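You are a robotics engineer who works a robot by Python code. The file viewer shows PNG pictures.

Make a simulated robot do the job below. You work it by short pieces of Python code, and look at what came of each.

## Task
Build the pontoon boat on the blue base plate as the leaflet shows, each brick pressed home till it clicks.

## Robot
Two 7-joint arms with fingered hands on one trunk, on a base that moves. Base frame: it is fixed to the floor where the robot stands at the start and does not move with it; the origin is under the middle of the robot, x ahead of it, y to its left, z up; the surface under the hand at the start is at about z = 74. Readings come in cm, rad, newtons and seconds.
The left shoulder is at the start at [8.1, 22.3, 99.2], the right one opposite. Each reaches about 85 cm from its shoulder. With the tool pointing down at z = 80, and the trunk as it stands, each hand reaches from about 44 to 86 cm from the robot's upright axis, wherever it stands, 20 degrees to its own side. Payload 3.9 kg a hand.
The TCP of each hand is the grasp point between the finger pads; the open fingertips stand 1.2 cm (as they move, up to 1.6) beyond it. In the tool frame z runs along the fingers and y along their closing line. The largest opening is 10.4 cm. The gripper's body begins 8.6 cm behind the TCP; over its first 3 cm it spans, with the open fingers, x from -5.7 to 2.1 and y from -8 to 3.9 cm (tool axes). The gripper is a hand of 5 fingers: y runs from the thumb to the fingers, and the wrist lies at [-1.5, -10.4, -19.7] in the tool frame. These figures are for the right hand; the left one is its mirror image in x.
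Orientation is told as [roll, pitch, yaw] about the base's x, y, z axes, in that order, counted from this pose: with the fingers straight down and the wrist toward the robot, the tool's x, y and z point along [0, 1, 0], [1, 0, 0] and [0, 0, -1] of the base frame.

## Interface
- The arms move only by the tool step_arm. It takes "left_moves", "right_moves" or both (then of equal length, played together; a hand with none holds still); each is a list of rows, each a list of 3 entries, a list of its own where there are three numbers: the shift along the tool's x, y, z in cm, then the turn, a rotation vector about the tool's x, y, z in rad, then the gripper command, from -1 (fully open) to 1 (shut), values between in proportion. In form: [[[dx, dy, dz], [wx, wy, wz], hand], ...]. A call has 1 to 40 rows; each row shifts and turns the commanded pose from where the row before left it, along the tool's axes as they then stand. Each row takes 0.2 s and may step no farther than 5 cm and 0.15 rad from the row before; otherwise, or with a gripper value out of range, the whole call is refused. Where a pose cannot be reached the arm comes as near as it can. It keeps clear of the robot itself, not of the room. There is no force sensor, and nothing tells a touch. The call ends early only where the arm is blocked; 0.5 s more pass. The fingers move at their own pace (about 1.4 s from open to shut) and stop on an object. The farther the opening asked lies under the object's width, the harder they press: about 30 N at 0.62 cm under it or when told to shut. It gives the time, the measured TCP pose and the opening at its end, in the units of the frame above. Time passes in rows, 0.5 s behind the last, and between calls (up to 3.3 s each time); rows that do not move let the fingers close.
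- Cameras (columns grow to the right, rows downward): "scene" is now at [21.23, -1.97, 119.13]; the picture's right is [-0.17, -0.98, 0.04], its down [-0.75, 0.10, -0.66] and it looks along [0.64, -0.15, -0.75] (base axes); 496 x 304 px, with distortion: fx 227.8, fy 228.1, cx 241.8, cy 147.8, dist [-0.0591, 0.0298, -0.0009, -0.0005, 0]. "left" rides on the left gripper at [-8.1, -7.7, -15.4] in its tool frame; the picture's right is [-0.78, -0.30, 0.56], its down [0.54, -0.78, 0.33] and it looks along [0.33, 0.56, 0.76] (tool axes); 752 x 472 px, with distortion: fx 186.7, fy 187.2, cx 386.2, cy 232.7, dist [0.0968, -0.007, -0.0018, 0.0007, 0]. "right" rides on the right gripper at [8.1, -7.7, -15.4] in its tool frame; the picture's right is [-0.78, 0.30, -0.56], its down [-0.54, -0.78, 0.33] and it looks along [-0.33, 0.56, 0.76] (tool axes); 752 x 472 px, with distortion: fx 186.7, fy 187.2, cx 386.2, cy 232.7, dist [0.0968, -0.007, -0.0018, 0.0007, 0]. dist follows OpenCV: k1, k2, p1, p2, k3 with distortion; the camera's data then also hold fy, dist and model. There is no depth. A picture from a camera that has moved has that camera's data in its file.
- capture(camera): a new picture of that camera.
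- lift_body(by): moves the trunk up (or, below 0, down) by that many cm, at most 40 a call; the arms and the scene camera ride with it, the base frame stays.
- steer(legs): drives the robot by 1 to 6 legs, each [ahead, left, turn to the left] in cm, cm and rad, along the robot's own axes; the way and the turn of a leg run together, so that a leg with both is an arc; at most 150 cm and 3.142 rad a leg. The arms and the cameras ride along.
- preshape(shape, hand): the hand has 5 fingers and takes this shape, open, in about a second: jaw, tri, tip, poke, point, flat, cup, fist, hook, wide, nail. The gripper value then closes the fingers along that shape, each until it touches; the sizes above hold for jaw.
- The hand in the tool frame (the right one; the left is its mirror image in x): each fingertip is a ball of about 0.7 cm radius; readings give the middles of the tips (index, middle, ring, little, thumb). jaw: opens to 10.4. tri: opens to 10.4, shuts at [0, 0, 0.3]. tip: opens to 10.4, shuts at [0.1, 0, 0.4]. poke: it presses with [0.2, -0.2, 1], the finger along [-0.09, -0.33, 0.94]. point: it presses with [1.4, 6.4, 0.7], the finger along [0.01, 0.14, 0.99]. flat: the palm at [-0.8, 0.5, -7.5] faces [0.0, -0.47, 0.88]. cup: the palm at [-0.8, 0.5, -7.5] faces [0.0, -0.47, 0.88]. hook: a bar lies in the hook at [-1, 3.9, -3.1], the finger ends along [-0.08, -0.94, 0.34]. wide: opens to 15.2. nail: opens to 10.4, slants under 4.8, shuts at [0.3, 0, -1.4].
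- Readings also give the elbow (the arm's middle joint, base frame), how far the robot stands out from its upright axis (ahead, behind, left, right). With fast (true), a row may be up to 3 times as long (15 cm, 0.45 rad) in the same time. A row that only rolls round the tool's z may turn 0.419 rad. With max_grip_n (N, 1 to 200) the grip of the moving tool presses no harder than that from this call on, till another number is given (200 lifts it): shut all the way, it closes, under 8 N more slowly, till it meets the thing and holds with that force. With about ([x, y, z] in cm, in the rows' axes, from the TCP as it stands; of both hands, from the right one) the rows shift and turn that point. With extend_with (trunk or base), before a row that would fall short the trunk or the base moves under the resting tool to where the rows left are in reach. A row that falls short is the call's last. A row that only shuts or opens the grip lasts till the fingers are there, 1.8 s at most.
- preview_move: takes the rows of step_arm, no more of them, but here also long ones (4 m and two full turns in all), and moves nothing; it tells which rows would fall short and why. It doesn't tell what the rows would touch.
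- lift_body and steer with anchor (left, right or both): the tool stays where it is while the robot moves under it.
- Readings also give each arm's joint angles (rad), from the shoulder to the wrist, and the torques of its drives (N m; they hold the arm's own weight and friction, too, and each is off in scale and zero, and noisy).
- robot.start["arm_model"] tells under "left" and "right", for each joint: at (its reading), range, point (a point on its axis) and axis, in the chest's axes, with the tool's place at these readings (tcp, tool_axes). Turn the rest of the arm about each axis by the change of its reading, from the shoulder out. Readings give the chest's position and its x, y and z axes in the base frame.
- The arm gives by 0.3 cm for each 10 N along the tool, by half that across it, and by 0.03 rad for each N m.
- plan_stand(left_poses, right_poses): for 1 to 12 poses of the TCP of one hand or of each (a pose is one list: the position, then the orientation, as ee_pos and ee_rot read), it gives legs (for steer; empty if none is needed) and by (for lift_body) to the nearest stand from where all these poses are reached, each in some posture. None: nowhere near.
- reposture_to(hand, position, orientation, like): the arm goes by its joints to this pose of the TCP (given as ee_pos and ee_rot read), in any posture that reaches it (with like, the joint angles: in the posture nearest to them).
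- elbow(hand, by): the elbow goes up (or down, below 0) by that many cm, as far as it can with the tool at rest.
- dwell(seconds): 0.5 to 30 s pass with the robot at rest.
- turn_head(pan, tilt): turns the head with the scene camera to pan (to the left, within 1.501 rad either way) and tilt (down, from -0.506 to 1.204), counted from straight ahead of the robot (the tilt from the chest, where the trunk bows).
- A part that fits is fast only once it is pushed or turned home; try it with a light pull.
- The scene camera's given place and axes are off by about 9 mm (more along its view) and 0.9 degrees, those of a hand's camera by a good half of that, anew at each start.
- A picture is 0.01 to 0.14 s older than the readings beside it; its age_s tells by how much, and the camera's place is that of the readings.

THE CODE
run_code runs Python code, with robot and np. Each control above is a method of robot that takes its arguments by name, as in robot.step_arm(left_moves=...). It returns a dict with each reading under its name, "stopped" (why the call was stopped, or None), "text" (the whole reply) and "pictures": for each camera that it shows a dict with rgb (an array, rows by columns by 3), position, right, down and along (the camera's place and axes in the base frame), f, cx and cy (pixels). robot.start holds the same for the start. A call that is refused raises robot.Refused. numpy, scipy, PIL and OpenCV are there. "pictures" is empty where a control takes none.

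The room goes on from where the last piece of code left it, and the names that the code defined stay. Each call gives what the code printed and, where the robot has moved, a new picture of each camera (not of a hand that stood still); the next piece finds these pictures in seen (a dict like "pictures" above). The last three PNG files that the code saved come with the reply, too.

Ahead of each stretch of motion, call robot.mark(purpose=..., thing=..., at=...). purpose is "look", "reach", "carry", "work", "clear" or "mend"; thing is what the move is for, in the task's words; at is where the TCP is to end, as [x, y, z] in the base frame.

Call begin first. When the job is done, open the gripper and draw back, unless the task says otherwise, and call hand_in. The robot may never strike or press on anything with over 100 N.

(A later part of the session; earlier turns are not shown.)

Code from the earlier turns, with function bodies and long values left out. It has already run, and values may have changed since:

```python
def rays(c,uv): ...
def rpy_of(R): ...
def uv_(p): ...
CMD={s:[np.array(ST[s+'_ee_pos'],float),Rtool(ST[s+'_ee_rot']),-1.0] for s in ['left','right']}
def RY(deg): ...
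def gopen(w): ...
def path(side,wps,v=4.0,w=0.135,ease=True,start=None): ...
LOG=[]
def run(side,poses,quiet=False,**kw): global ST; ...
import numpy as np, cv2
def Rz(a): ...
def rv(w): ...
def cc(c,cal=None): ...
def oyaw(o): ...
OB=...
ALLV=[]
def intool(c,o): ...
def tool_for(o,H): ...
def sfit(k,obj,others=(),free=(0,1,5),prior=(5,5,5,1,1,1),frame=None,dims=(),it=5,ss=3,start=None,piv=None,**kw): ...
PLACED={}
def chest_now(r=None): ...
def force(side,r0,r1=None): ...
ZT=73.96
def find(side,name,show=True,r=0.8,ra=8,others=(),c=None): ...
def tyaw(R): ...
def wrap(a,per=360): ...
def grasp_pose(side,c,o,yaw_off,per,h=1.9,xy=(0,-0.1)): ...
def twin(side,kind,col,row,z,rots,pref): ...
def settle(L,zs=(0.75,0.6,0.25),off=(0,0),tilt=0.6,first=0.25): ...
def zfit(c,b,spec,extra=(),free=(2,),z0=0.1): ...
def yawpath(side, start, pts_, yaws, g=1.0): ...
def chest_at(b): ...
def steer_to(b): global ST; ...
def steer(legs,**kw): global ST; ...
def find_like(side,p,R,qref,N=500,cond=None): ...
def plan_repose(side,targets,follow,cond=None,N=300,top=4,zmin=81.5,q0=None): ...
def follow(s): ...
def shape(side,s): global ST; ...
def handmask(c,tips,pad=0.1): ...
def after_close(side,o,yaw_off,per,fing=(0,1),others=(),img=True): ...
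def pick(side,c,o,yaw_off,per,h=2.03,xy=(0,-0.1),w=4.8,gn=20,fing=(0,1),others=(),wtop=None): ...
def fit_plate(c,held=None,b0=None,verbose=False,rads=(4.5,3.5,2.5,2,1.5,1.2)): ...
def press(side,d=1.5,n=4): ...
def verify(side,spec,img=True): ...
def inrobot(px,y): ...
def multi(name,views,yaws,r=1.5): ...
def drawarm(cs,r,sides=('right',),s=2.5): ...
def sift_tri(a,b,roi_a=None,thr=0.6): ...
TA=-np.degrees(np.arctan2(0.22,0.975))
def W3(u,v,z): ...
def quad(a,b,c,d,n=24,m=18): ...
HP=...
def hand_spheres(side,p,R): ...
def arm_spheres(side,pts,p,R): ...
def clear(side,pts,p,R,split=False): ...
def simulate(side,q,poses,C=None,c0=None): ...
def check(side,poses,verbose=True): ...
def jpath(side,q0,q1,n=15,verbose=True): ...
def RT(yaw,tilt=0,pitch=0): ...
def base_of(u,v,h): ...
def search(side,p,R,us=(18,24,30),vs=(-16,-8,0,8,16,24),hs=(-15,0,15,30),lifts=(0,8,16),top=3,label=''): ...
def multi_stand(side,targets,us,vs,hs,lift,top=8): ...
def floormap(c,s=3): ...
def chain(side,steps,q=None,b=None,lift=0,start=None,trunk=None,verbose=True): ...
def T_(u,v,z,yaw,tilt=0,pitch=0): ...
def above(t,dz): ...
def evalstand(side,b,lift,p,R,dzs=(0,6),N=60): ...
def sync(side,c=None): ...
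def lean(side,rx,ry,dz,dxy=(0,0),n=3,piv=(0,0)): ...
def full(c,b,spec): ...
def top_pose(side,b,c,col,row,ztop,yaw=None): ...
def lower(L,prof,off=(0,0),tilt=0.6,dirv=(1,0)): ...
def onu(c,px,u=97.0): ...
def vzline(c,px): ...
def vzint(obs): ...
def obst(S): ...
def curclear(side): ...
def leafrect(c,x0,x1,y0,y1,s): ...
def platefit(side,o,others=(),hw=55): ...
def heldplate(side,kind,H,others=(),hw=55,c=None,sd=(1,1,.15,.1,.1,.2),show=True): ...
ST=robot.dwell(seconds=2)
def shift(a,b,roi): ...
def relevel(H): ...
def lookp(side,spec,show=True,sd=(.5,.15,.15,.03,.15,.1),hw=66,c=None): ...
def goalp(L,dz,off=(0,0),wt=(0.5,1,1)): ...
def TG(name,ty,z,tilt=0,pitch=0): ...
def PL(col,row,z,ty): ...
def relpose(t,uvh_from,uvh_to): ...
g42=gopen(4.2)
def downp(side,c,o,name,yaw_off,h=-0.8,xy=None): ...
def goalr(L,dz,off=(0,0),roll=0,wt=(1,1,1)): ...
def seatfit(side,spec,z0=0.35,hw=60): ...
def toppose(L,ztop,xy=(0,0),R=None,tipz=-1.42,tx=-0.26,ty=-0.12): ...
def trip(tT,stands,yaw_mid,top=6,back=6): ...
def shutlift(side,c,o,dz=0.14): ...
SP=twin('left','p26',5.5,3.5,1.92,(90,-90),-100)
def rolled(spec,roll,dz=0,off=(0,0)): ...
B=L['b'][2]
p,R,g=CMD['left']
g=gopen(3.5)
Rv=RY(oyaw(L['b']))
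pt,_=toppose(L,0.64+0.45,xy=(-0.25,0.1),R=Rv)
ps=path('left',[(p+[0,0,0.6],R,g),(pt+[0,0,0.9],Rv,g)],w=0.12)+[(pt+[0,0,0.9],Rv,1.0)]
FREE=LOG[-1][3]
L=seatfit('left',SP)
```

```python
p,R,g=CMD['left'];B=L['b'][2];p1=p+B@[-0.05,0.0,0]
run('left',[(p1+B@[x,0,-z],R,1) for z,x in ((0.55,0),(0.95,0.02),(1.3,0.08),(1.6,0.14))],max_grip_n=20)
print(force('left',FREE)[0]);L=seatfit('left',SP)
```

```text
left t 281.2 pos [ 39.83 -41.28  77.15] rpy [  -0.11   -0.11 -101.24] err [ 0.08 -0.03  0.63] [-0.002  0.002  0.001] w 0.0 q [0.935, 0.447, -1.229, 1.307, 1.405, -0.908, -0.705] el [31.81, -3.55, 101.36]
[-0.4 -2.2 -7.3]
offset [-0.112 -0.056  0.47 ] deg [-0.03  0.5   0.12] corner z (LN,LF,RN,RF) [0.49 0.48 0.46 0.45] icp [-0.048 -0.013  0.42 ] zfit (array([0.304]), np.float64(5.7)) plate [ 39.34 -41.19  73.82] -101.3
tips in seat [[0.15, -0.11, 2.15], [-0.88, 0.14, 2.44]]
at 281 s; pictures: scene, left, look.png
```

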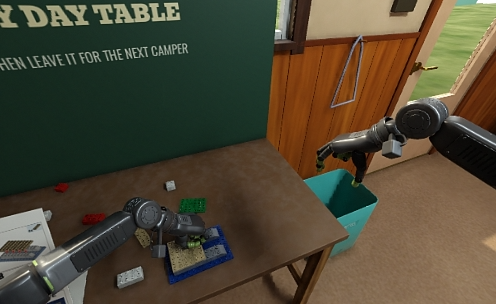

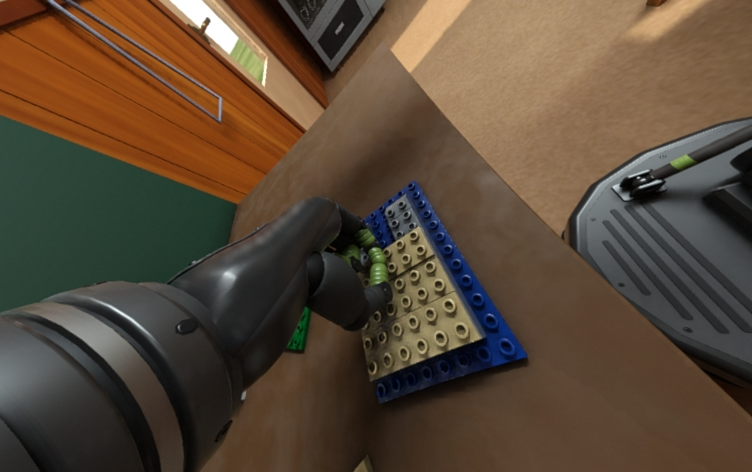

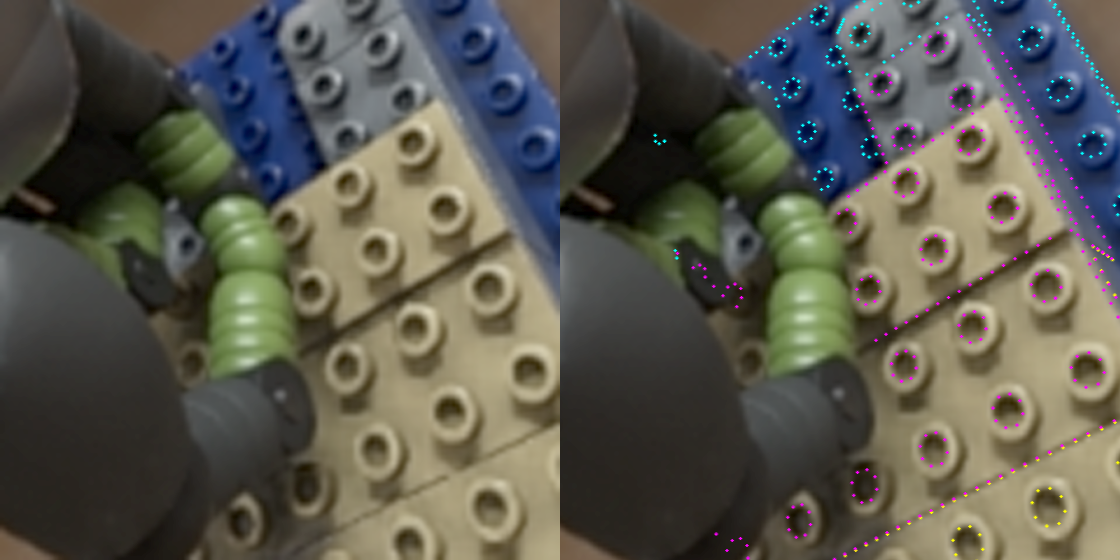

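```python
p,R,g=CMD['left']
run('left',[(p+B@[-0.1*min(z,1),0,-z],R,1) for z in (0.5,1.0,1.5,2.0)],max_grip_n=20)
c,b,z=verify('left',SP);full(c,b,SP)
```

```text
left t 282.3 pos [ 39.7  -41.25  76.76] rpy [   0.29   -0.69 -101.24] err [-0.07 -0.11  2.24] [-0.013 -0.003  0.001] w 0.0 q [0.925, 0.436, -1.223, 1.286, 1.407, -0.894, -0.728] el [31.64, -3.8, 101.06]
F [  1.5  -8.9 -30.8] z (array([0.011]), np.float64(6.7)) z,tilt (array([ 0.051,  0.002, -0.042]), np.float64(6.0)) in hand [-0.39  0.06  0.32] tips [[-0.48, 0.18, -1.59], [0.75, -0.22, -5.82], [-0.13, -0.83, -1.7]] plate [ 39.24 -41.23  73.83] -101.3
  free fit [ 0.018 -0.004  0.063] [ 0.02 -2.57 -0.19] corner z (LN,LF,RN,RF) [-0.01 -0.01  0.13  0.14] cost 1.175
at 282 s; pictures: scene, right, left, look.png
```

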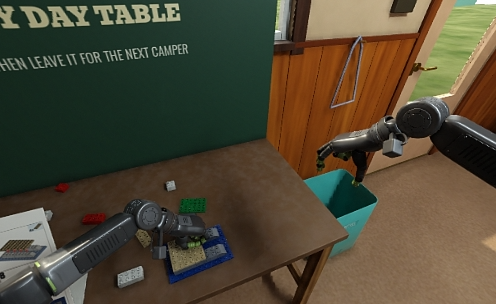

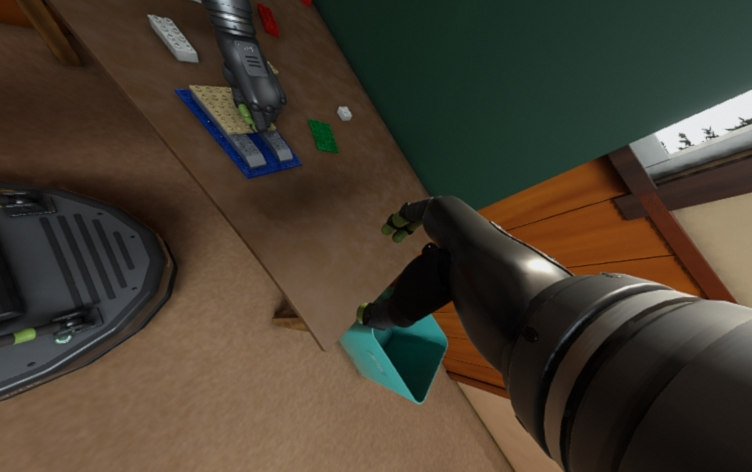

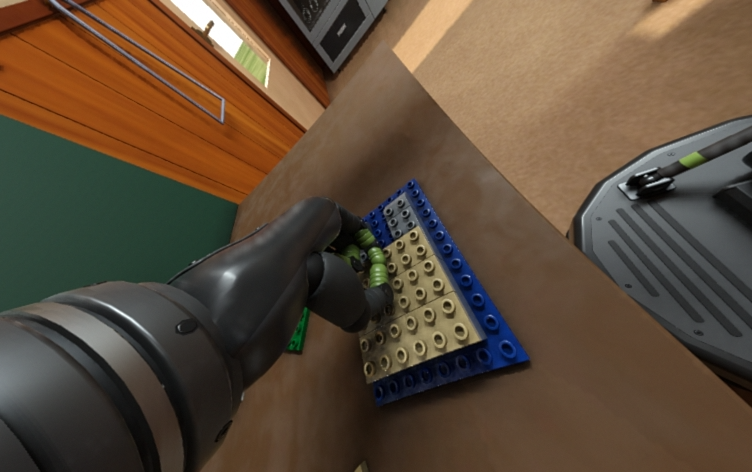

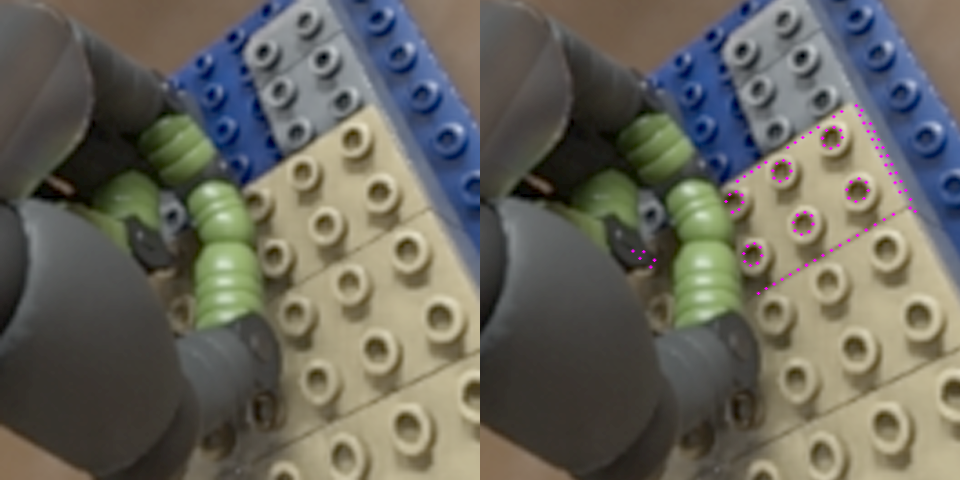

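```python
p,R,g=CMD['left']
run('left',[(p+B@[0.3*z,0,-z],R,1) for z in (0.3,0.6)],max_grip_n=20)
c,b,z=verify('left',SP);full(c,b,SP)
```

```text
left t 283.1 pos [ 39.72 -41.4   76.51] rpy [   0.57   -0.46 -101.07] err [-0.02 -0.08  2.59] [-0.01  -0.008  0.004] w 0.11 q [0.925, 0.424, -1.223, 1.265, 1.405, -0.892, -0.735] el [31.41, -4.17, 101.13]
F [  4.8 -14.4 -43.8] z (array([-0.008]), np.float64(5.7)) z,tilt (array([-0.005,  0.001, -0.008]), np.float64(5.7)) in hand [-0.45 -0.07  0.17] tips [[-0.43, 0.29, -1.63], [0.75, -0.22, -5.82], [-0.12, -0.89, -1.83]] plate [ 39.27 -41.25  73.92] -101.3
  free fit [ 0.031 -0.016 -0.023] [-0.54 -0.81 -0.49] corner z (LN,LF,RN,RF) [-0.   -0.09  0.04 -0.05] cost 1.136
at 283 s; pictures: scene, look.png
```

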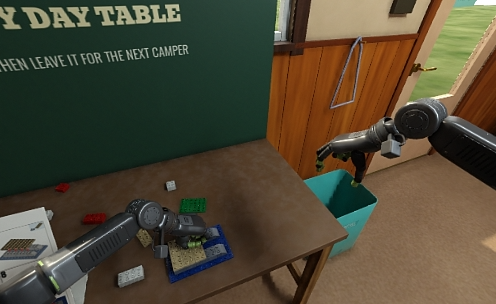

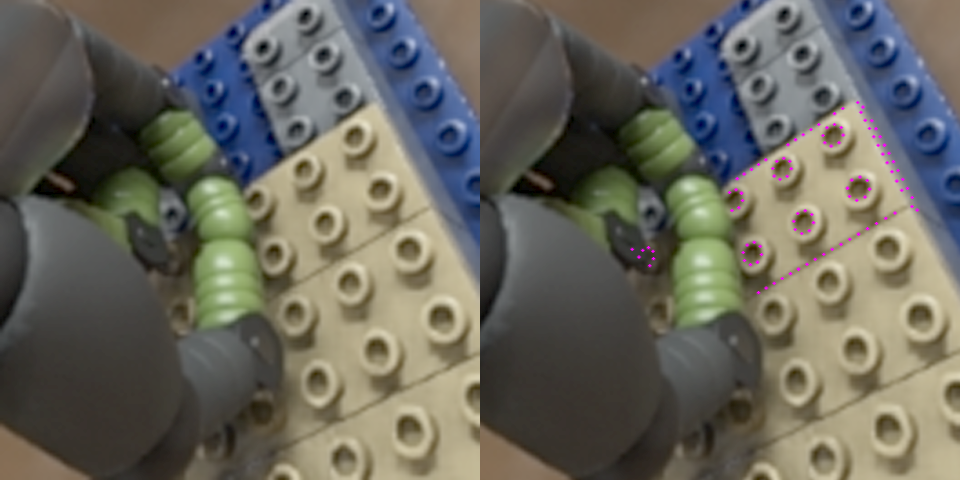

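```python
PLACED['t3']=SP;OB.pop('t3')
print('hand clearance at r2');u,v=uv_(OB['r2'][1]);print(u,v,oyaw(OB['r2'])-TA)
for tilt in (0,15,25,30,35,40,-15,-25,-35):
    for pitch in (0,10,-10):
        t=TG('r2',59.5,75.9,tilt,pitch);S_=hand_spheres('right',*t);print((tilt,pitch),round(obst(S_[None]).min(),1),round(S_[:,2].min(),1),end=' | ')
    print()
print(HP.round(1).tolist())
for ty,tilt in ((87.3,0),(-2.7,0),(-2.7,20),(-2.7,-20)):
    t=TG('r1',ty,75.9,tilt);print('r1',ty,tilt,np.round(obst(hand_spheres('right',*t)[None]),1))
```

```text
hand clearance at r2
93.94376553547033 12.608130407196152 59.564811707880935
(0, 0) -1.5 75.6 | (0, 10) -1.9 75.1 | (0, -10) -1.1 75.1 | 
(15, 0) -2.4 75.6 | (15, 10) -2.6 75.1 | (15, -10) -2.0 75.1 | 
(25, 0) -2.8 75.6 | (25, 10) -3.0 75.2 | (25, -10) -2.5 75.2 | 
(30, 0) -3.0 75.6 | (30, 10) -3.7 75.2 | (30, -10) -2.7 75.2 | 
(35, 0) -3.1 75.7 | (35, 10) -5.0 75.2 | (35, -10) -2.9 75.2 | 
(40, 0) -3.6 75.7 | (40, 10) -6.2 75.3 | (40, -10) -3.0 75.3 | 
(-15, 0) -0.4 75.6 | (-15, 10) -0.9 75.1 | (-15, -10) 0.1 75.1 | 
(-25, 0) 0.5 75.6 | (-25, 10) -0.1 75.2 | (-25, -10) 1.0 75.2 | 
(-35, 0) 1.3 75.7 | (-35, 10) 0.7 75.2 | (-35, -10) 1.6 75.2 | 
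[[-1.5, -10.4, -19.7], [-1.5, -7.5, -15.5], [-1.5, -4.8, -12.0], [-1.5, -1.5, -8.5], [-1.5, 1.5, -6.2], [8.4, -8.2, -16.3], [5.5, -10.3, -17.3], [2.5, -10.3, -17.5], [0.0, -3.9, -4.5], [0.5, 4.4, -3.3], [0.0, 3.0, 0.3], [0.0, -3.0, 0.3], [-3.8, 2.5, -4.5]]
r1 87.3 0 [[17.6 16.1 15.1 14.6 13.6 13.7 16.  16.6 16.4 10.3 11.7 17.6 13.4]]
r1 -2.7 0 [[ 7.6  7.1  8.9 12.4 15.6  0.8  1.8  3.5 11.5 15.4 15.2 14.3 18.2]]
r1 -2.7 20 [[13.8 12.4 12.6 14.5 17.   3.2  6.6  9.3 12.4 16.4 15.1 14.3 19.5]]
r1 -2.7 -20 [[ 2.7  2.4  6.4 11.  14.4  0.9  0.4  0.9 11.  14.3 15.3 14.4 16.9]]
at 283 s; pictures: none, as the robot has not moved
```

```python
cw=[v for v in ALLV if v['cam']=='left' and 257<v['t']<258][-1];k=cc(cw)
im=cw['rgb'].astype(float);pts=[]
for x in list(range(400,500,10))+list(range(565,640,10)):
    col=im[:260,x];f=(col[:,0]-col[:,1]);f=np.convolve(f,np.ones(3)/3,'same');ys=np.where((f[:-1]<0)&(f[1:]>=0))[0]
    if len(ys): y=ys[0];y=y+(-f[y])/(f[y+1]-f[y]);pts.append((x,y))
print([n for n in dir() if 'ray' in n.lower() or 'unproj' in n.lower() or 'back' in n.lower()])
print(pts[:3])
r=multi_stand('right',[TG('t1',111.7,73.3),PL(7.5,3.5,1.92,90),TG('r1',87.3,76),TG('r24',72.9,76),PL(1.5,3.5,4.5,0),PL(7.5,1.5,4.5,90)],(8,14,20),(-14,-7,0,6),(5,15,25,35),0,top=5)
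r=multi_stand('right',[TG('r2',59.5,76,-35),TG('w2',87,76)],(20,25,29),(-12,-6,0,6),(15,30,45),0,top=6)
```

```text
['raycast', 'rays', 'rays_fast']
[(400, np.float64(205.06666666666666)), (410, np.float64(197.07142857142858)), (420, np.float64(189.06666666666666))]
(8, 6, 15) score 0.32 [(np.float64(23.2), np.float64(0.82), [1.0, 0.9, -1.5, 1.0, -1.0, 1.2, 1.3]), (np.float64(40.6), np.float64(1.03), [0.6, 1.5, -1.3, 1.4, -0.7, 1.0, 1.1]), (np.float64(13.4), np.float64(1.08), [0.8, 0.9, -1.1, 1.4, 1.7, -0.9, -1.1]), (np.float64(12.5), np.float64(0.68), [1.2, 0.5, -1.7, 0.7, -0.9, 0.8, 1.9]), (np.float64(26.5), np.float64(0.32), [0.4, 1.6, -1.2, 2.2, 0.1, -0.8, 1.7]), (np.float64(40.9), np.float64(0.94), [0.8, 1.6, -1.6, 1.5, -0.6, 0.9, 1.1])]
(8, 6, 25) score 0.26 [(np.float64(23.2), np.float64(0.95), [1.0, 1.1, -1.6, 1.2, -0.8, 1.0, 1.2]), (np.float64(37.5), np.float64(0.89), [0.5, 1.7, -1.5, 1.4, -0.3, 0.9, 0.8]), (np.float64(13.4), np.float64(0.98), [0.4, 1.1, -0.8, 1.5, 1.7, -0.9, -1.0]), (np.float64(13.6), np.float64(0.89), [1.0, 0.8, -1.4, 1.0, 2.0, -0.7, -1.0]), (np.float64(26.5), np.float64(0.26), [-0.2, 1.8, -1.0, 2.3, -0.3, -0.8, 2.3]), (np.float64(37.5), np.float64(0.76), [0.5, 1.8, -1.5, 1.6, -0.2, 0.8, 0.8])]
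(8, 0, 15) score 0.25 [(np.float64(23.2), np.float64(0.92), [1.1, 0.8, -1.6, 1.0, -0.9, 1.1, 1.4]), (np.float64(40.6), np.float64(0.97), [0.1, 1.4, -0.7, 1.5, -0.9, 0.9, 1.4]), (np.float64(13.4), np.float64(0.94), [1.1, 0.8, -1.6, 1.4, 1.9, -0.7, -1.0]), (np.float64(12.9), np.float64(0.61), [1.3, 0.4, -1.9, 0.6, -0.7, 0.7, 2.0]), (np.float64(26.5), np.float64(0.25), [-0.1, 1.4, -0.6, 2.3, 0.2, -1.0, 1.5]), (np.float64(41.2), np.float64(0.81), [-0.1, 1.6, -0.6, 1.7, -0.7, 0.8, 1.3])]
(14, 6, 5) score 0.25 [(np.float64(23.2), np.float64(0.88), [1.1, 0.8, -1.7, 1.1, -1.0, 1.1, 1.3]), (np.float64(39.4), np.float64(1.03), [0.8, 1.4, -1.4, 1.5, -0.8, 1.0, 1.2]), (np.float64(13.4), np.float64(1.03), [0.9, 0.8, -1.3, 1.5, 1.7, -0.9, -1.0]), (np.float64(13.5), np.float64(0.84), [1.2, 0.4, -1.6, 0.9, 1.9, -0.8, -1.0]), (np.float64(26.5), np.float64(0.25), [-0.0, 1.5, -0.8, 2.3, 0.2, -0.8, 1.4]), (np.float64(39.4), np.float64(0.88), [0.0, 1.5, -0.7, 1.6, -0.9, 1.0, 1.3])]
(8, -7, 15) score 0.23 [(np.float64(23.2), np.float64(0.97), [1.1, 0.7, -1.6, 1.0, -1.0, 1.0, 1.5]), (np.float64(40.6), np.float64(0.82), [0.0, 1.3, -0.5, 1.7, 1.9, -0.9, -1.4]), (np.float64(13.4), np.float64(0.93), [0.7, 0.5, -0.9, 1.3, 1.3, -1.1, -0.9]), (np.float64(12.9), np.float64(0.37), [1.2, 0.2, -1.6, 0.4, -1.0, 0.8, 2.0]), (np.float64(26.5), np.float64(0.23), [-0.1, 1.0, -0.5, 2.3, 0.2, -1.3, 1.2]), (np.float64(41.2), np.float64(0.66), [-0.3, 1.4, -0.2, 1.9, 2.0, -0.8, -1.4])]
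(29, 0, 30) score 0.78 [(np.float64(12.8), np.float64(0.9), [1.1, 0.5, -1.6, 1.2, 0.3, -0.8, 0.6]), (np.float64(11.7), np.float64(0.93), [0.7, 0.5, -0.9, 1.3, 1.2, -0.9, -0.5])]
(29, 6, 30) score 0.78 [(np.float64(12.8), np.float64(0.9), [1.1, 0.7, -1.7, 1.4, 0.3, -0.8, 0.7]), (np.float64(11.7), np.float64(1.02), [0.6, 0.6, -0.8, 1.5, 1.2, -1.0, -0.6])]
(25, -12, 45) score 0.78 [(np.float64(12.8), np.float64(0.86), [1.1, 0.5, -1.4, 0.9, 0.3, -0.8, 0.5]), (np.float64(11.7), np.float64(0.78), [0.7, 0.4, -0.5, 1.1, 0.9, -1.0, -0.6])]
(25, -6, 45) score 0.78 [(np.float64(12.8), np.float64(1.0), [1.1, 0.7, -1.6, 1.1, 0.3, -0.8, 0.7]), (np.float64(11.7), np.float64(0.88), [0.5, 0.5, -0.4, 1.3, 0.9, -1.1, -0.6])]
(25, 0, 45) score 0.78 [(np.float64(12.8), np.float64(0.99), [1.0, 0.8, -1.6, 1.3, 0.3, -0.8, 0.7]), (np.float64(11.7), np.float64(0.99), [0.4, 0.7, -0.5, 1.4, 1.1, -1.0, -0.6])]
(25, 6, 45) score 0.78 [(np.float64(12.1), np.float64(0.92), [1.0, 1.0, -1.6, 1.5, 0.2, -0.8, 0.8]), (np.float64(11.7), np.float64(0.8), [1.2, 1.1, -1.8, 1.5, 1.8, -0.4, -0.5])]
at 283 s; pictures: none, as the robot has not moved
```

```python
W=[]
for x,y in pts:
    d=rays(k,np.array([[x,y]]))[0] if True else None
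    P=k['position']+d*(ZT-k['position'][2])/d[2];W.append(uv_(P))
print(np.round(W,1).tolist())
p,R,g=CMD['left']
for park in [T_(52,-24,109,-55),T_(54,-28,109,-60),T_(50,-20,109,-45)]:
    for S1 in [(8,4,18)]:
        chain('left',[('park',[(p+[0,0,7],R),park]),('base',S1),('base',(25,-6,40))])
sync('right')
t1=TG('t1',111.7,73.3);pl=PL(7.5,3.5,1.92,90);pl=(pl[0],RT(tyaw(pl[1]),12,-9))
r24=TG('r24',72.9,76);p24=PL(1.5,3.5,4.56,0);r1=TG('r1',87.3,76);pr1=PL(7.5,5.5,4.56,90)
for S1 in [(8,4,18),(8,6,25),(6,0,20),(10,4,10)]:
    print(S1);chain('right',[('base',S1),('t1',[above(t1,12),t1]),('pl',[above(t1,8),above(pl,5),pl]),('r24',[above(pl,7),above(r24,6),r24]),('p24',[above(r24,8),above(p24,5),p24]),('r1',[above(p24,7),above(r1,6),r1]),('pr1',[above(r1,8),above(pr1,5),pr1])])
```

```text
[[98.2, 35.6], [98.2, 33.1], [98.2, 30.6], [98.1, 28.4], [98.1, 26.1], [98.1, 24.0], [98.0, 22.1], [98.0, 20.2], [98.0, 18.4], [98.0, 16.7], [97.8, 6.3], [97.8, 5.2], [97.7, 4.1], [97.7, 3.0], [97.7, 2.0], [97.7, 1.1], [97.7, 0.1], [97.7, -0.8]]
park 11 arm 9.8 hand 16.7 err 0.000 margin 0.63/0.63 [ 1.42  0.67 -1.04  1.68  1.35 -1.38  0.19] elz 116
base (8, 4, 18) clear 7.2 tcp uv [54. 32.] 109 yaw -25
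base (25, -6, 40) clear 7.2 tcp uv [57. 37.] 109 yaw -3
park 11 arm 9.8 hand 16.7 err 0.000 margin 0.65/0.65 [ 1.45  0.54 -1.06  1.51  1.37 -1.35  0.06] elz 117
base (8, 4, 18) clear 7.2 tcp uv [58. 29.] 109 yaw -30
base (25, -6, 40) clear 7.2 tcp uv [61. 36.] 109 yaw -8
park 11 arm 9.8 hand 16.7 err 0.000 margin 0.59/0.59 [ 1.39  0.8  -1.01  1.86  1.29 -1.42  0.4 ] elz 116
base (8, 4, 18) clear 7.3 tcp uv [50. 34.] 109 yaw -15
base (25, -6, 40) clear 7.2 tcp uv [53. 38.] 109 yaw 7
(8, 4, 18)
base (8, 4, 18) clear 13.2 tcp uv [ 63. -14.] 103 yaw 56
t1 12 arm 22.2 hand 10.7 err 0.000 margin 0.61/0.73 [ 0.76  0.88 -1.01  1.06  1.87 -1.28 -1.76] elz 104
pl 11 arm 22.2 hand 14.4 err 0.000 margin 0.31/0.35 [ 0.32  1.38 -0.97  1.16  2.51 -1.27 -1.94] elz 112
r24 16 arm 12.9 hand 7.0 err 0.000 margin 0.30/0.77 [ 0.97  0.54 -1.03  0.81  1.62 -0.93 -1.02] elz 104
p24 16 arm 11.9 hand 4.0 err 0.000 margin 0.17/0.27 [ 0.43  1.6  -1.32  2.24  0.05 -0.82  1.77] elz 119
r1 16 arm 12.8 hand 7.9 err 0.000 margin 0.14/1.04 [ 0.67  0.88 -0.92  1.43  1.6  -0.96 -1.02] elz 103
pr1 12 arm 12.9 hand 7.8 err 0.000 margin 0.39/0.44 [ 0.23  1.52 -0.85  1.41  2.42 -1.   -1.9 ] elz 117
(8, 6, 25)
base (8, 6, 25) clear 10.0 tcp uv [65. -6.] 103 yaw 63
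t1 11 arm 22.2 hand 8.0 err 0.000 margin 0.72/0.82 [ 0.63  1.1  -1.03  1.17  2.04 -1.17 -1.82] elz 107
pl 11 arm 22.2 hand 14.4 err 0.001 margin 0.00/0.02 [ 0.04  1.52 -0.98  1.14  2.84 -1.23 -2.18] elz 116
r24 16 arm 13.6 hand 7.0 err 0.003 margin 0.00/0.97 [ 0.99  0.83 -1.3   1.01  1.9  -0.76 -1.  ] elz 107
p24 16 arm 11.9 hand 4.0 err 0.000 margin 0.16/0.26 [ 1.1   1.79 -2.09  2.26 -0.09 -0.73  1.87] elz 121
r1 16 arm 12.8 hand 7.9 err 0.000 margin 0.12/0.98 [ 0.55  1.11 -0.92  1.53  1.76 -0.82 -1.06] elz 106
pr1 12 arm 12.9 hand 7.8 err 0.000 margin 0.04/0.04 [ 0.31  1.69 -1.23  1.4   2.82 -0.93 -2.22] elz 122
(6, 0, 20)
base (6, 0, 20) clear 13.8 tcp uv [ 62. -16.] 103 yaw 58
t1 12 arm 22.2 hand 11.1 err 0.000 margin 0.62/0.74 [ 0.79  0.83 -1.01  1.02  1.85 -1.27 -1.71] elz 103
pl 11 arm 22.2 hand 14.4 err 0.000 margin 0.33/0.37 [ 0.31  1.37 -0.93  1.23  2.49 -1.2  -1.86] elz 112
r24 16 arm 12.6 hand 7.0 err 0.000 margin 0.32/0.60 [ 1.02  0.44 -1.01  0.63  1.61 -0.93 -1.06] elz 104
p24 16 arm 11.9 hand 4.0 err 0.000 margin 0.17/0.26 [ 0.4   1.51 -1.22  2.25  0.13 -0.94  1.71] elz 116
r1 16 arm 12.8 hand 7.9 err 0.000 margin 0.13/1.10 [ 0.78  0.84 -1.06  1.36  1.64 -0.91 -0.98] elz 104
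pr1 12 arm 12.9 hand 7.8 err 0.000 margin 0.47/0.48 [ 0.41  1.51 -1.01  1.47  2.38 -0.94 -1.8 ] elz 117
(10, 4, 10)
base (10, 4, 10) clear 19.1 tcp uv [ 62. -22.] 103 yaw 48
t1 13 arm 22.2 hand 11.9 err 0.000 margin 0.55/0.68 [ 0.83  0.73 -1.04  1.02  1.78 -1.33 -1.75] elz 103
pl 11 arm 22.2 hand 14.4 err 0.000 margin 0.56/0.59 [ 0.47  1.23 -0.92  1.15  2.27 -1.36 -1.81] elz 109
r24 16 arm 12.6 hand 7.0 err 0.000 margin 0.55/0.68 [ 1.02  0.36 -1.08  0.71  1.6  -0.95 -1.06] elz 104
p24 16 arm 11.9 hand 4.0 err 0.000 margin 0.18/0.28 [ 0.43  1.47 -1.2   2.23  0.17 -0.86  1.53] elz 115
r1 16 arm 12.8 hand 7.9 err 0.000 margin 0.15/1.06 [ 0.84  0.76 -1.14  1.38  1.63 -0.95 -1.03] elz 103
pr1 12 arm 12.9 hand 7.8 err 0.000 margin 0.66/0.67 [ 0.56  1.37 -1.02  1.4   2.2  -1.1  -1.77] elz 113
at 283 s; pictures: none, as the robot has not moved
```

```python
park=T_(53,-25,109,-55)
robot.mark(purpose='clear',thing='tan 2x6 plate',at=[float(x) for x in np.round(park[0],1)])
ps=path('left',[(p+[0,0,3.5],R,1),(p+[0,0,8],R,0.8),park+(g42,)])
check('left',ps);run('left',ps,max_grip_n=5)
robot.mark(purpose='reach',thing='tan 2x6 plate',at=[float(x) for x in np.round(t1[0],1)])
S1=(9,4,11)
steer([steer_to(base_of(*S1))]);sync('right');shape('right','nail')
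ps=path('right',[above(t1,13)+(gopen(7.0),)])
check('right',ps);run('right',ps,max_grip_n=5)
print(ST['right_fingertips'],ST['right_grip_width'])
c,o=find('right','t1',r=1.2)
```

```text
clear arm 9.8 hand 16.7 | end arm 20.1 hand 23.0 | ikerr 0.000 margin 0.64 q end [ 1.43  0.63 -1.05  1.63  1.34 -1.37  0.17] elbow z 116
left t 286.4 pos [ 46.1  -36.17 109.2 ] rpy [ -0.11   0.   -67.72] err [-0.12 -0.1   0.2 ] [-0.001  0.002 -0.   ] w 4.14 q [1.438, 0.656, -1.047, 1.665, 1.351, -1.368, 0.19] el [36.58, 0.83, 116.08]
steer stopped: None base [9.71 2.08] -1.5 uv [9.  4.2]
left t 289.2 pos [ 63.05  11.69 109.25] rpy [ -0.06   0.   -44.4 ] err [-0.25 -0.36  0.25] [-0.001  0.001  0.001] w 4.14 q [1.436, 0.658, -1.045, 1.667, 1.353, -1.368, 0.19] el [39.76, 42.14, 116.21]
right t 289.2 pos [ 55.95 -33.97 102.28] rpy [-0.11 -0.06 36.44] err [ 0.5  -0.32 -0.26] [ 0.002  0.004 -0.001] w 7.51 q [1.086, 1.276, -0.874, 1.791, 1.607, -1.168, -0.225] el [20.35, -51.62, 114.96]
[[0.0, 5.62, 0.37], [-0.93, -0.4, -4.26], [-2.54, -0.74, -5.46], [-3.65, -0.82, -6.2], [0.05, -5.93, 0.23]] 10.11
clear arm 22.7 hand 12.5 | end arm 22.7 hand 12.5 | ikerr 0.000 margin 0.54 q end [ 0.97  0.91 -0.99  1.33  1.84 -1.46 -1.48] elbow z 108
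right t 292.6 pos [ 54.98 -28.79  86.34] rpy [-0.11  0.   99.06] err [0.08 0.01 0.04] [ 0.    -0.002  0.001] w 7.15 q [0.958, 0.908, -0.984, 1.333, 1.834, -1.459, -1.487] el [28.32, -45.67, 107.73]
[[-0.05, 4.05, 0.42], [-0.9, -0.42, -4.8], [-2.52, -0.61, -5.61], [-3.65, -0.83, -6.29], [0.13, -4.1, 0.32]] 7.15
t1 [ 55.15 -28.76  73.97] 9.0 med 3.0 rms 0.45
at 293 s; pictures: scene, right, left, find.png
```

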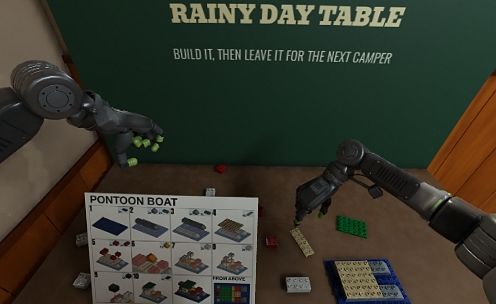

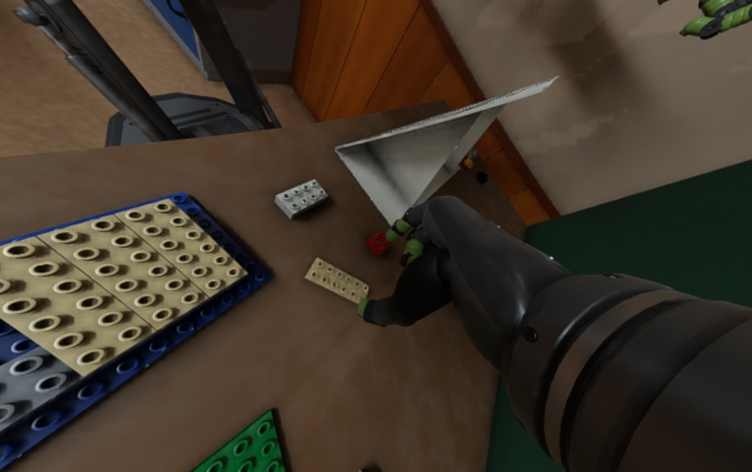

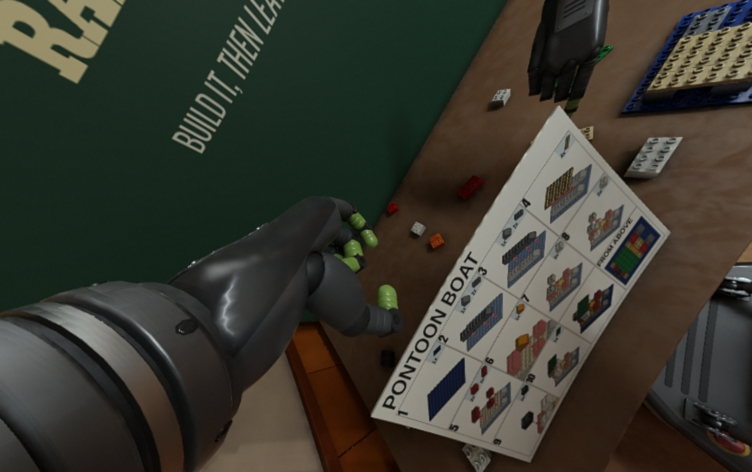

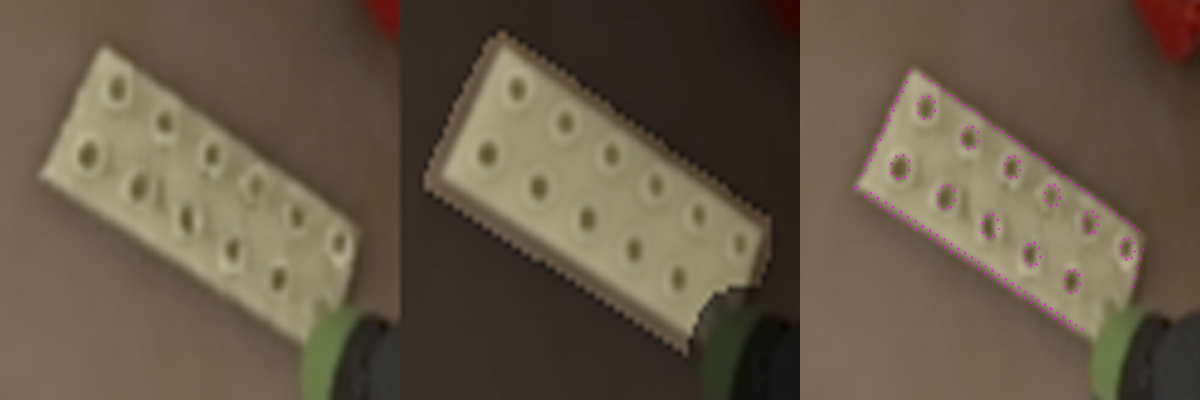

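```python
XYR=(-0.05,-0.05)
pg,Rg=grasp_pose('right',c,o,90,180,h=4.2,xy=XYR)
run('right',path('right',[(pg,Rg,gopen(6.0))]),max_grip_n=5)
FREE=LOG[-1][3];print(ST['right_fingertips'],ST['right_grip_width'])
c,o=find('right','t1',r=0.6);print(np.round(intool(c,o)[0],2),c['tp'])
k=cc(c);o2,S=sfit(k,o,(),free=(0,1,2,5),prior=[1,1,.5,1,1,.2],it=9);print('free z',o2[1])
```

```text
right t 294.0 pos [ 55.02 -28.71  78.2 ] rpy [-0.11 -0.   99.01] err [-0.05 -0.   -0.11] [ 0.    -0.002 -0.001] w 6.3 q [0.857, 0.815, -0.997, 1.171, 1.785, -1.374, -1.634] el [28.56, -43.36, 104.08]
[[0.01, 3.5, -0.23], [-0.9, -0.42, -4.8], [-2.52, -0.61, -5.61], [-3.6, -0.78, -6.31], [-0.04, -3.64, -0.33]] 6.3
t1 [ 55.07 -28.69  73.96] 9.1 med 3.1 rms 0.39
[-0.15 -0.01  4.27] [ 54.89599873 -28.71358752  78.22960957]
free z [ 55.06298329 -28.70152112  73.99218166]
at 294 s; pictures: scene, right, find.png
```

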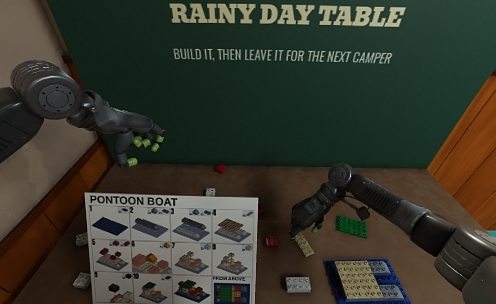

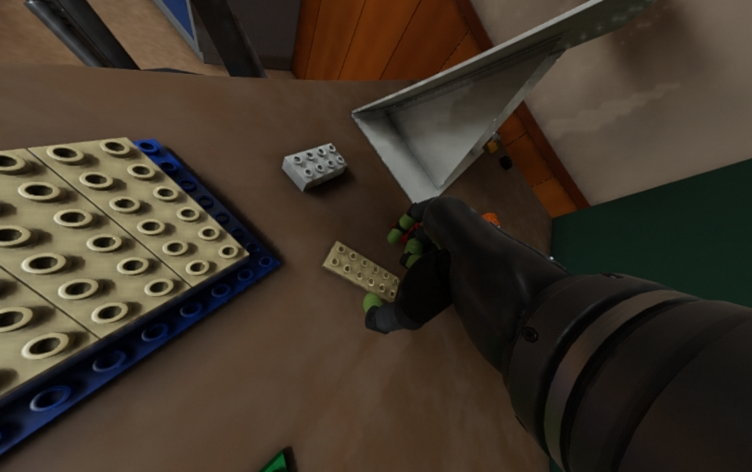

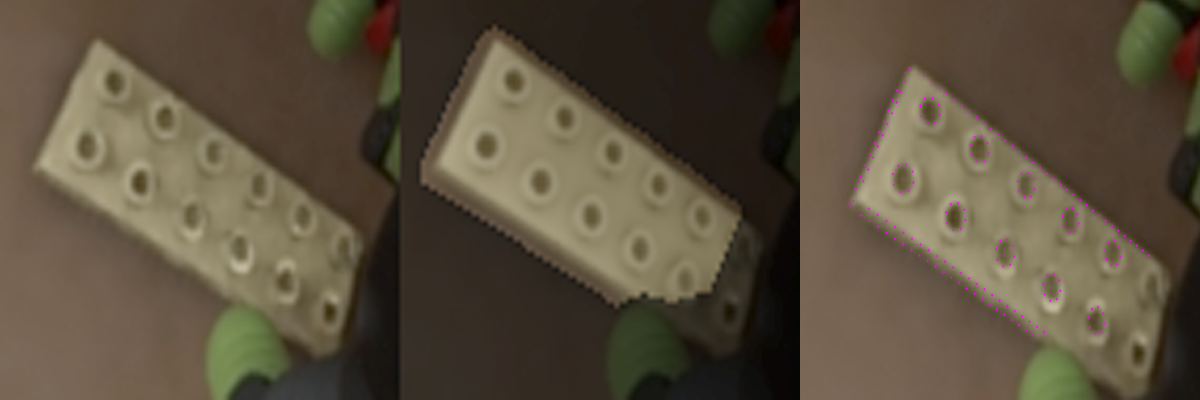

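```python
pg,Rg=grasp_pose('right',c,o,90,180,h=-0.8,xy=XYR)
run('right',[(pg+[0,0,z],Rg,g42) for z in (4.2,3.0,1.6,0.6,0)],max_grip_n=5)
print(np.array(ST['right_fingertips'])[[0,4]].tolist(),ST['right_grip_width'],force('right',FREE)[0])
c,o=find('right','t1',r=0.3,show=False);print(np.round(intool(c,o)[0],2),c['tp'])
```

```text
right t 295.4 pos [ 55.09 -28.63  73.22] rpy [-1.100e-01 -6.000e-02  9.941e+01] err [-0.09  0.01 -0.02] [ 0.001 -0.002  0.003] w 4.26 q [0.819, 0.728, -1.0, 1.011, 1.761, -1.34, -1.754] el [29.49, -41.49, 102.06]
[[0.06, 2.81, -1.43], [0.07, -2.87, -1.47]] 4.26 [ 0.5  0.3 -3.3]
t1 [ 55.21 -28.61  73.97] 9.0 med 3.0 rms 0.38
[-0.08 -0.02 -0.57] [ 55.12826501 -28.60531083  73.40170766]
at 295 s; pictures: scene, right
```

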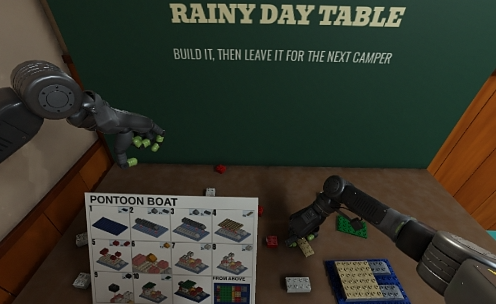

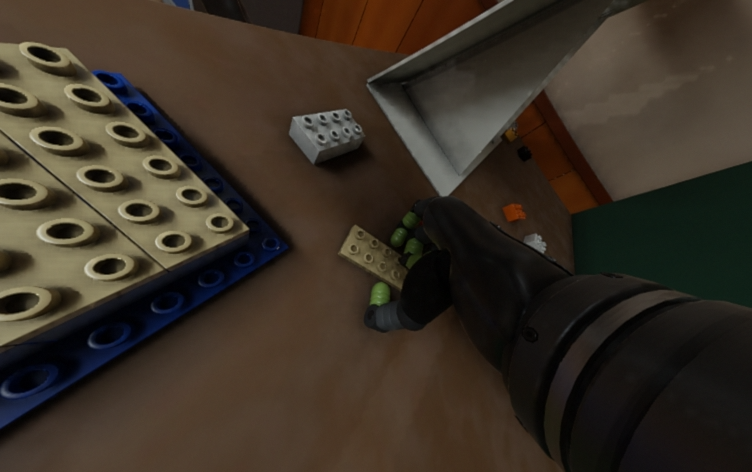

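```python
SP=('p26',7.5,3.5,1.92,90)
Hn=shutlift('right',c,o,dz=0.12)
SP=twin('right','p26',7.5,3.5,1.92,(90,-90),80);print(SP)
tp=tool_for(rolled(SP,6.5,2.0,(0.1,0)),Hn);print(np.round(np.degrees(rpy_of(tp[1])),1))
p,R,g=CMD['right']
ps=path('right',[(p+[0,0,4],R,1),above(tp,4)+(1,),tp+(1,)],v=3,w=0.11);o_=check('right',ps)
```

```text
right t 296.2 pos [ 55.07 -28.59  73.2 ] rpy [-1.700e-01 -6.000e-02  9.941e+01] err [-0.11  0.05  0.08] [ 0.001 -0.003  0.003] w 3.17 q [0.817, 0.728, -1.0, 1.011, 1.761, -1.34, -1.754] el [29.49, -41.49, 102.06]
[[0.2, 2.16, -1.4], [0.28, -2.34, -1.58]]
right t 297.5 pos [ 55.18 -28.52  76.26] rpy [-0.11  0.   99.41] err [-0.    0.12  0.14] [ 0.    -0.002  0.003] w 2.54 q [0.853, 0.784, -1.025, 1.108, 1.789, -1.351, -1.684] el [29.32, -42.8, 103.56]
[[0.3, 2.0, -1.26], [0.3, -2.2, -1.41]]
in hand [-0.05 -0.1  -0.45] normal(tool) [ 4.2 -1.9] long axis [-0.997  0.004 -0.074] [ 55.15 -28.7   76.59] med 2.6 tips in plate [[-0.28, 2.13, 0.77], [-0.29, -2.06, 1.06]]
('p26', 7.5, 3.5, 1.92, 90)
[ 4.2 -4.6 78.4]
clear arm 22.3 hand 14.4 | end arm 41.5 hand 29.1 | ikerr 0.000 margin 0.52 q end [ 0.39  1.4  -0.92  1.39  2.32 -1.14 -1.85] elbow z 113
at 298 s; pictures: scene, right, held.png
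```

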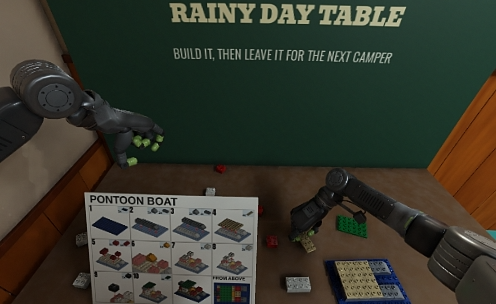

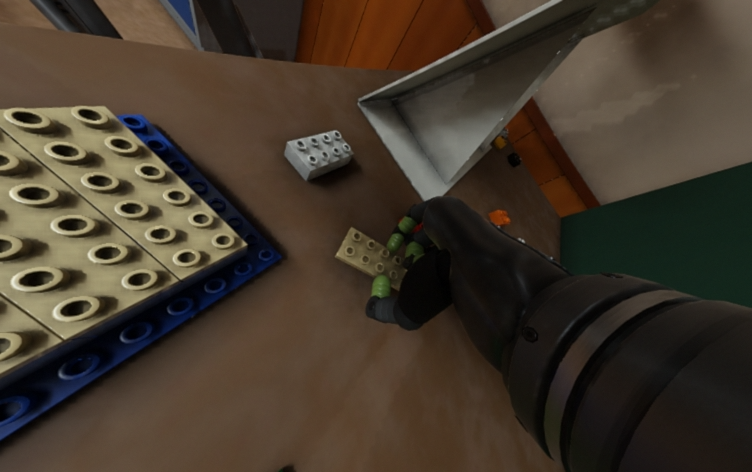

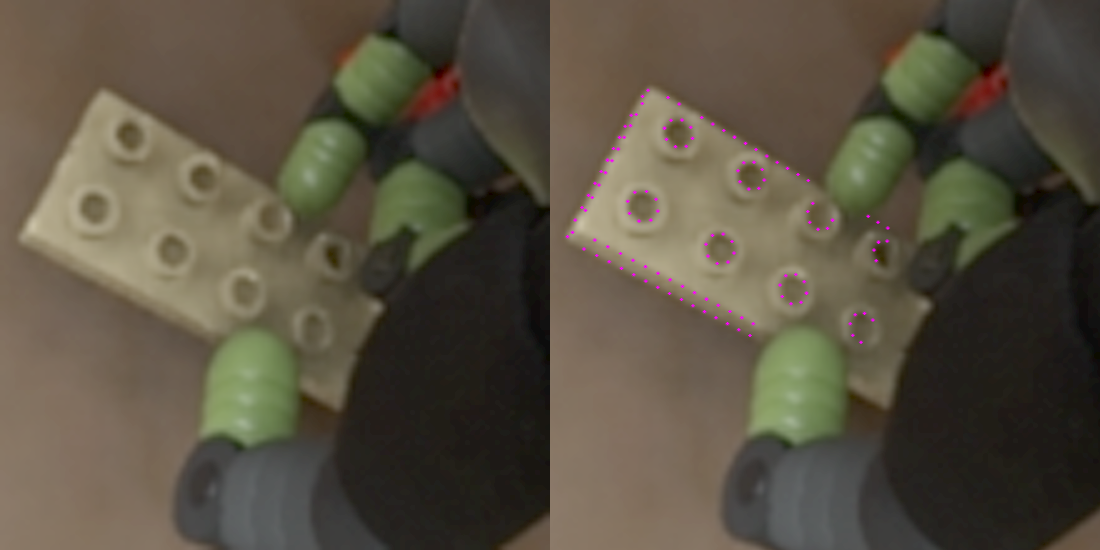

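```python
tp=tool_for(rolled(SP,9.5,2.1,(0.1,0)),Hn);tp=(tp[0],tp[1]@rv([0,np.radians(2),0]))
ps=path('right',[(p+[0,0,4],R,1),above(tp,4)+(1,),tp+(1,)],v=3,w=0.11);o_=check('right',ps)
run('right',ps,max_grip_n=5);FREE=LOG[-1][3];L=lookp('right',SP)
```

```text
clear arm 22.3 hand 14.4 | end arm 41.5 hand 29.2 | ikerr 0.000 margin 0.49 q end [ 0.4   1.36 -0.91  1.32  2.35 -1.22 -1.87] elbow z 112
right t 300.3 pos [ 38.44 -44.37  78.34] rpy [ 6.47 -7.45 78.44] err [-0.13 -0.06  0.14] [-0.001  0.004  0.   ] w 2.56 q [0.391, 1.363, -0.902, 1.319, 2.342, -1.222, -1.857] el [14.57, -52.46, 112.26]
  plate fit rms 0.41 [ 0.075 -0.106  0.017  0.001 -0.001  0.002]
  plate fit rms 0.40 [ 0.075 -0.106  0.018  0.001 -0.001  0.002]
offset [ 0.116 -0.164  2.229] deg [ 4.67  9.39 -0.25] los [-0.68  0.42] | in hand [-0.1  -0.1  -0.43] [11.1 -1.9] med 4.0 icp [ 0.1  -0.2   2.16] | plate [ 39.34 -41.35  73.98] -101.16 3.6 | tips in plate [[-0.22, 2.13, 0.82], [-0.21, -2.07, 1.11]]
at 300 s; pictures: scene, right, look.png
```

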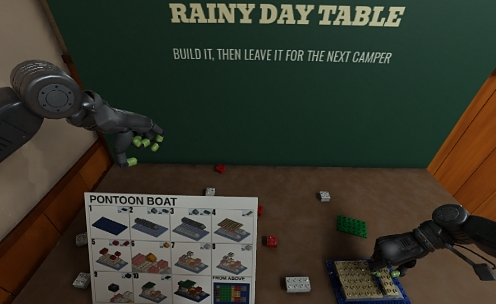

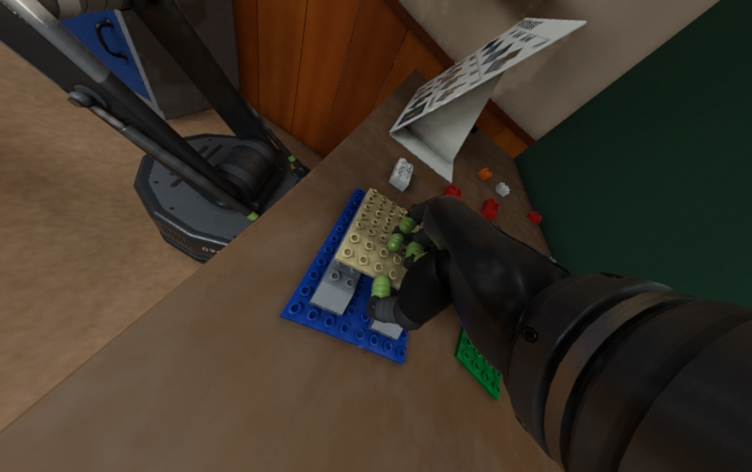

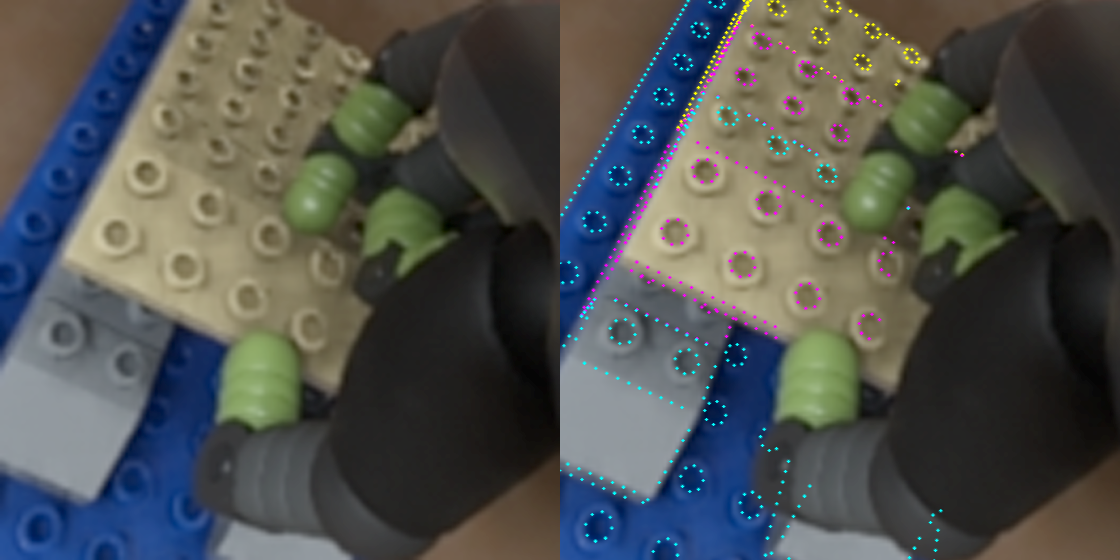

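```python
run('right',[goalr(L,z,(x,0),9.5,wt=(0.3,f,1))+(1.0,) for z,x,f in ((1.7,.1,0.6),(1.2,.06,1),(0.92,.05,1))],max_grip_n=5)
print(force('right',FREE)[0])
L=lookp('right',SP)
```

```text
right t 301.3 pos [ 38.58 -44.4   76.98] rpy [10.83 -7.62 78.61] err [-0.1   0.03  0.09] [ 0.    -0.002  0.002] w 2.56 q [0.445, 1.278, -0.913, 1.21, 2.278, -1.326, -1.819] el [15.83, -51.18, 109.91]
[-0.1  0.7 -0.3]
offset [ 0.144 -0.02   0.903] deg [0.63 9.37 0.12] los [-0.67  0.33] | in hand [-0.1  -0.09 -0.39] [11.2 -1.8] med 4.4 icp [ 0.13 -0.02  0.85] | plate [ 39.34 -41.4   73.89] -101.26 3.8 | tips in plate [[-0.21, 2.12, 0.86], [-0.2, -2.08, 1.14]]
at 301 s; pictures: scene, right, look.png
```

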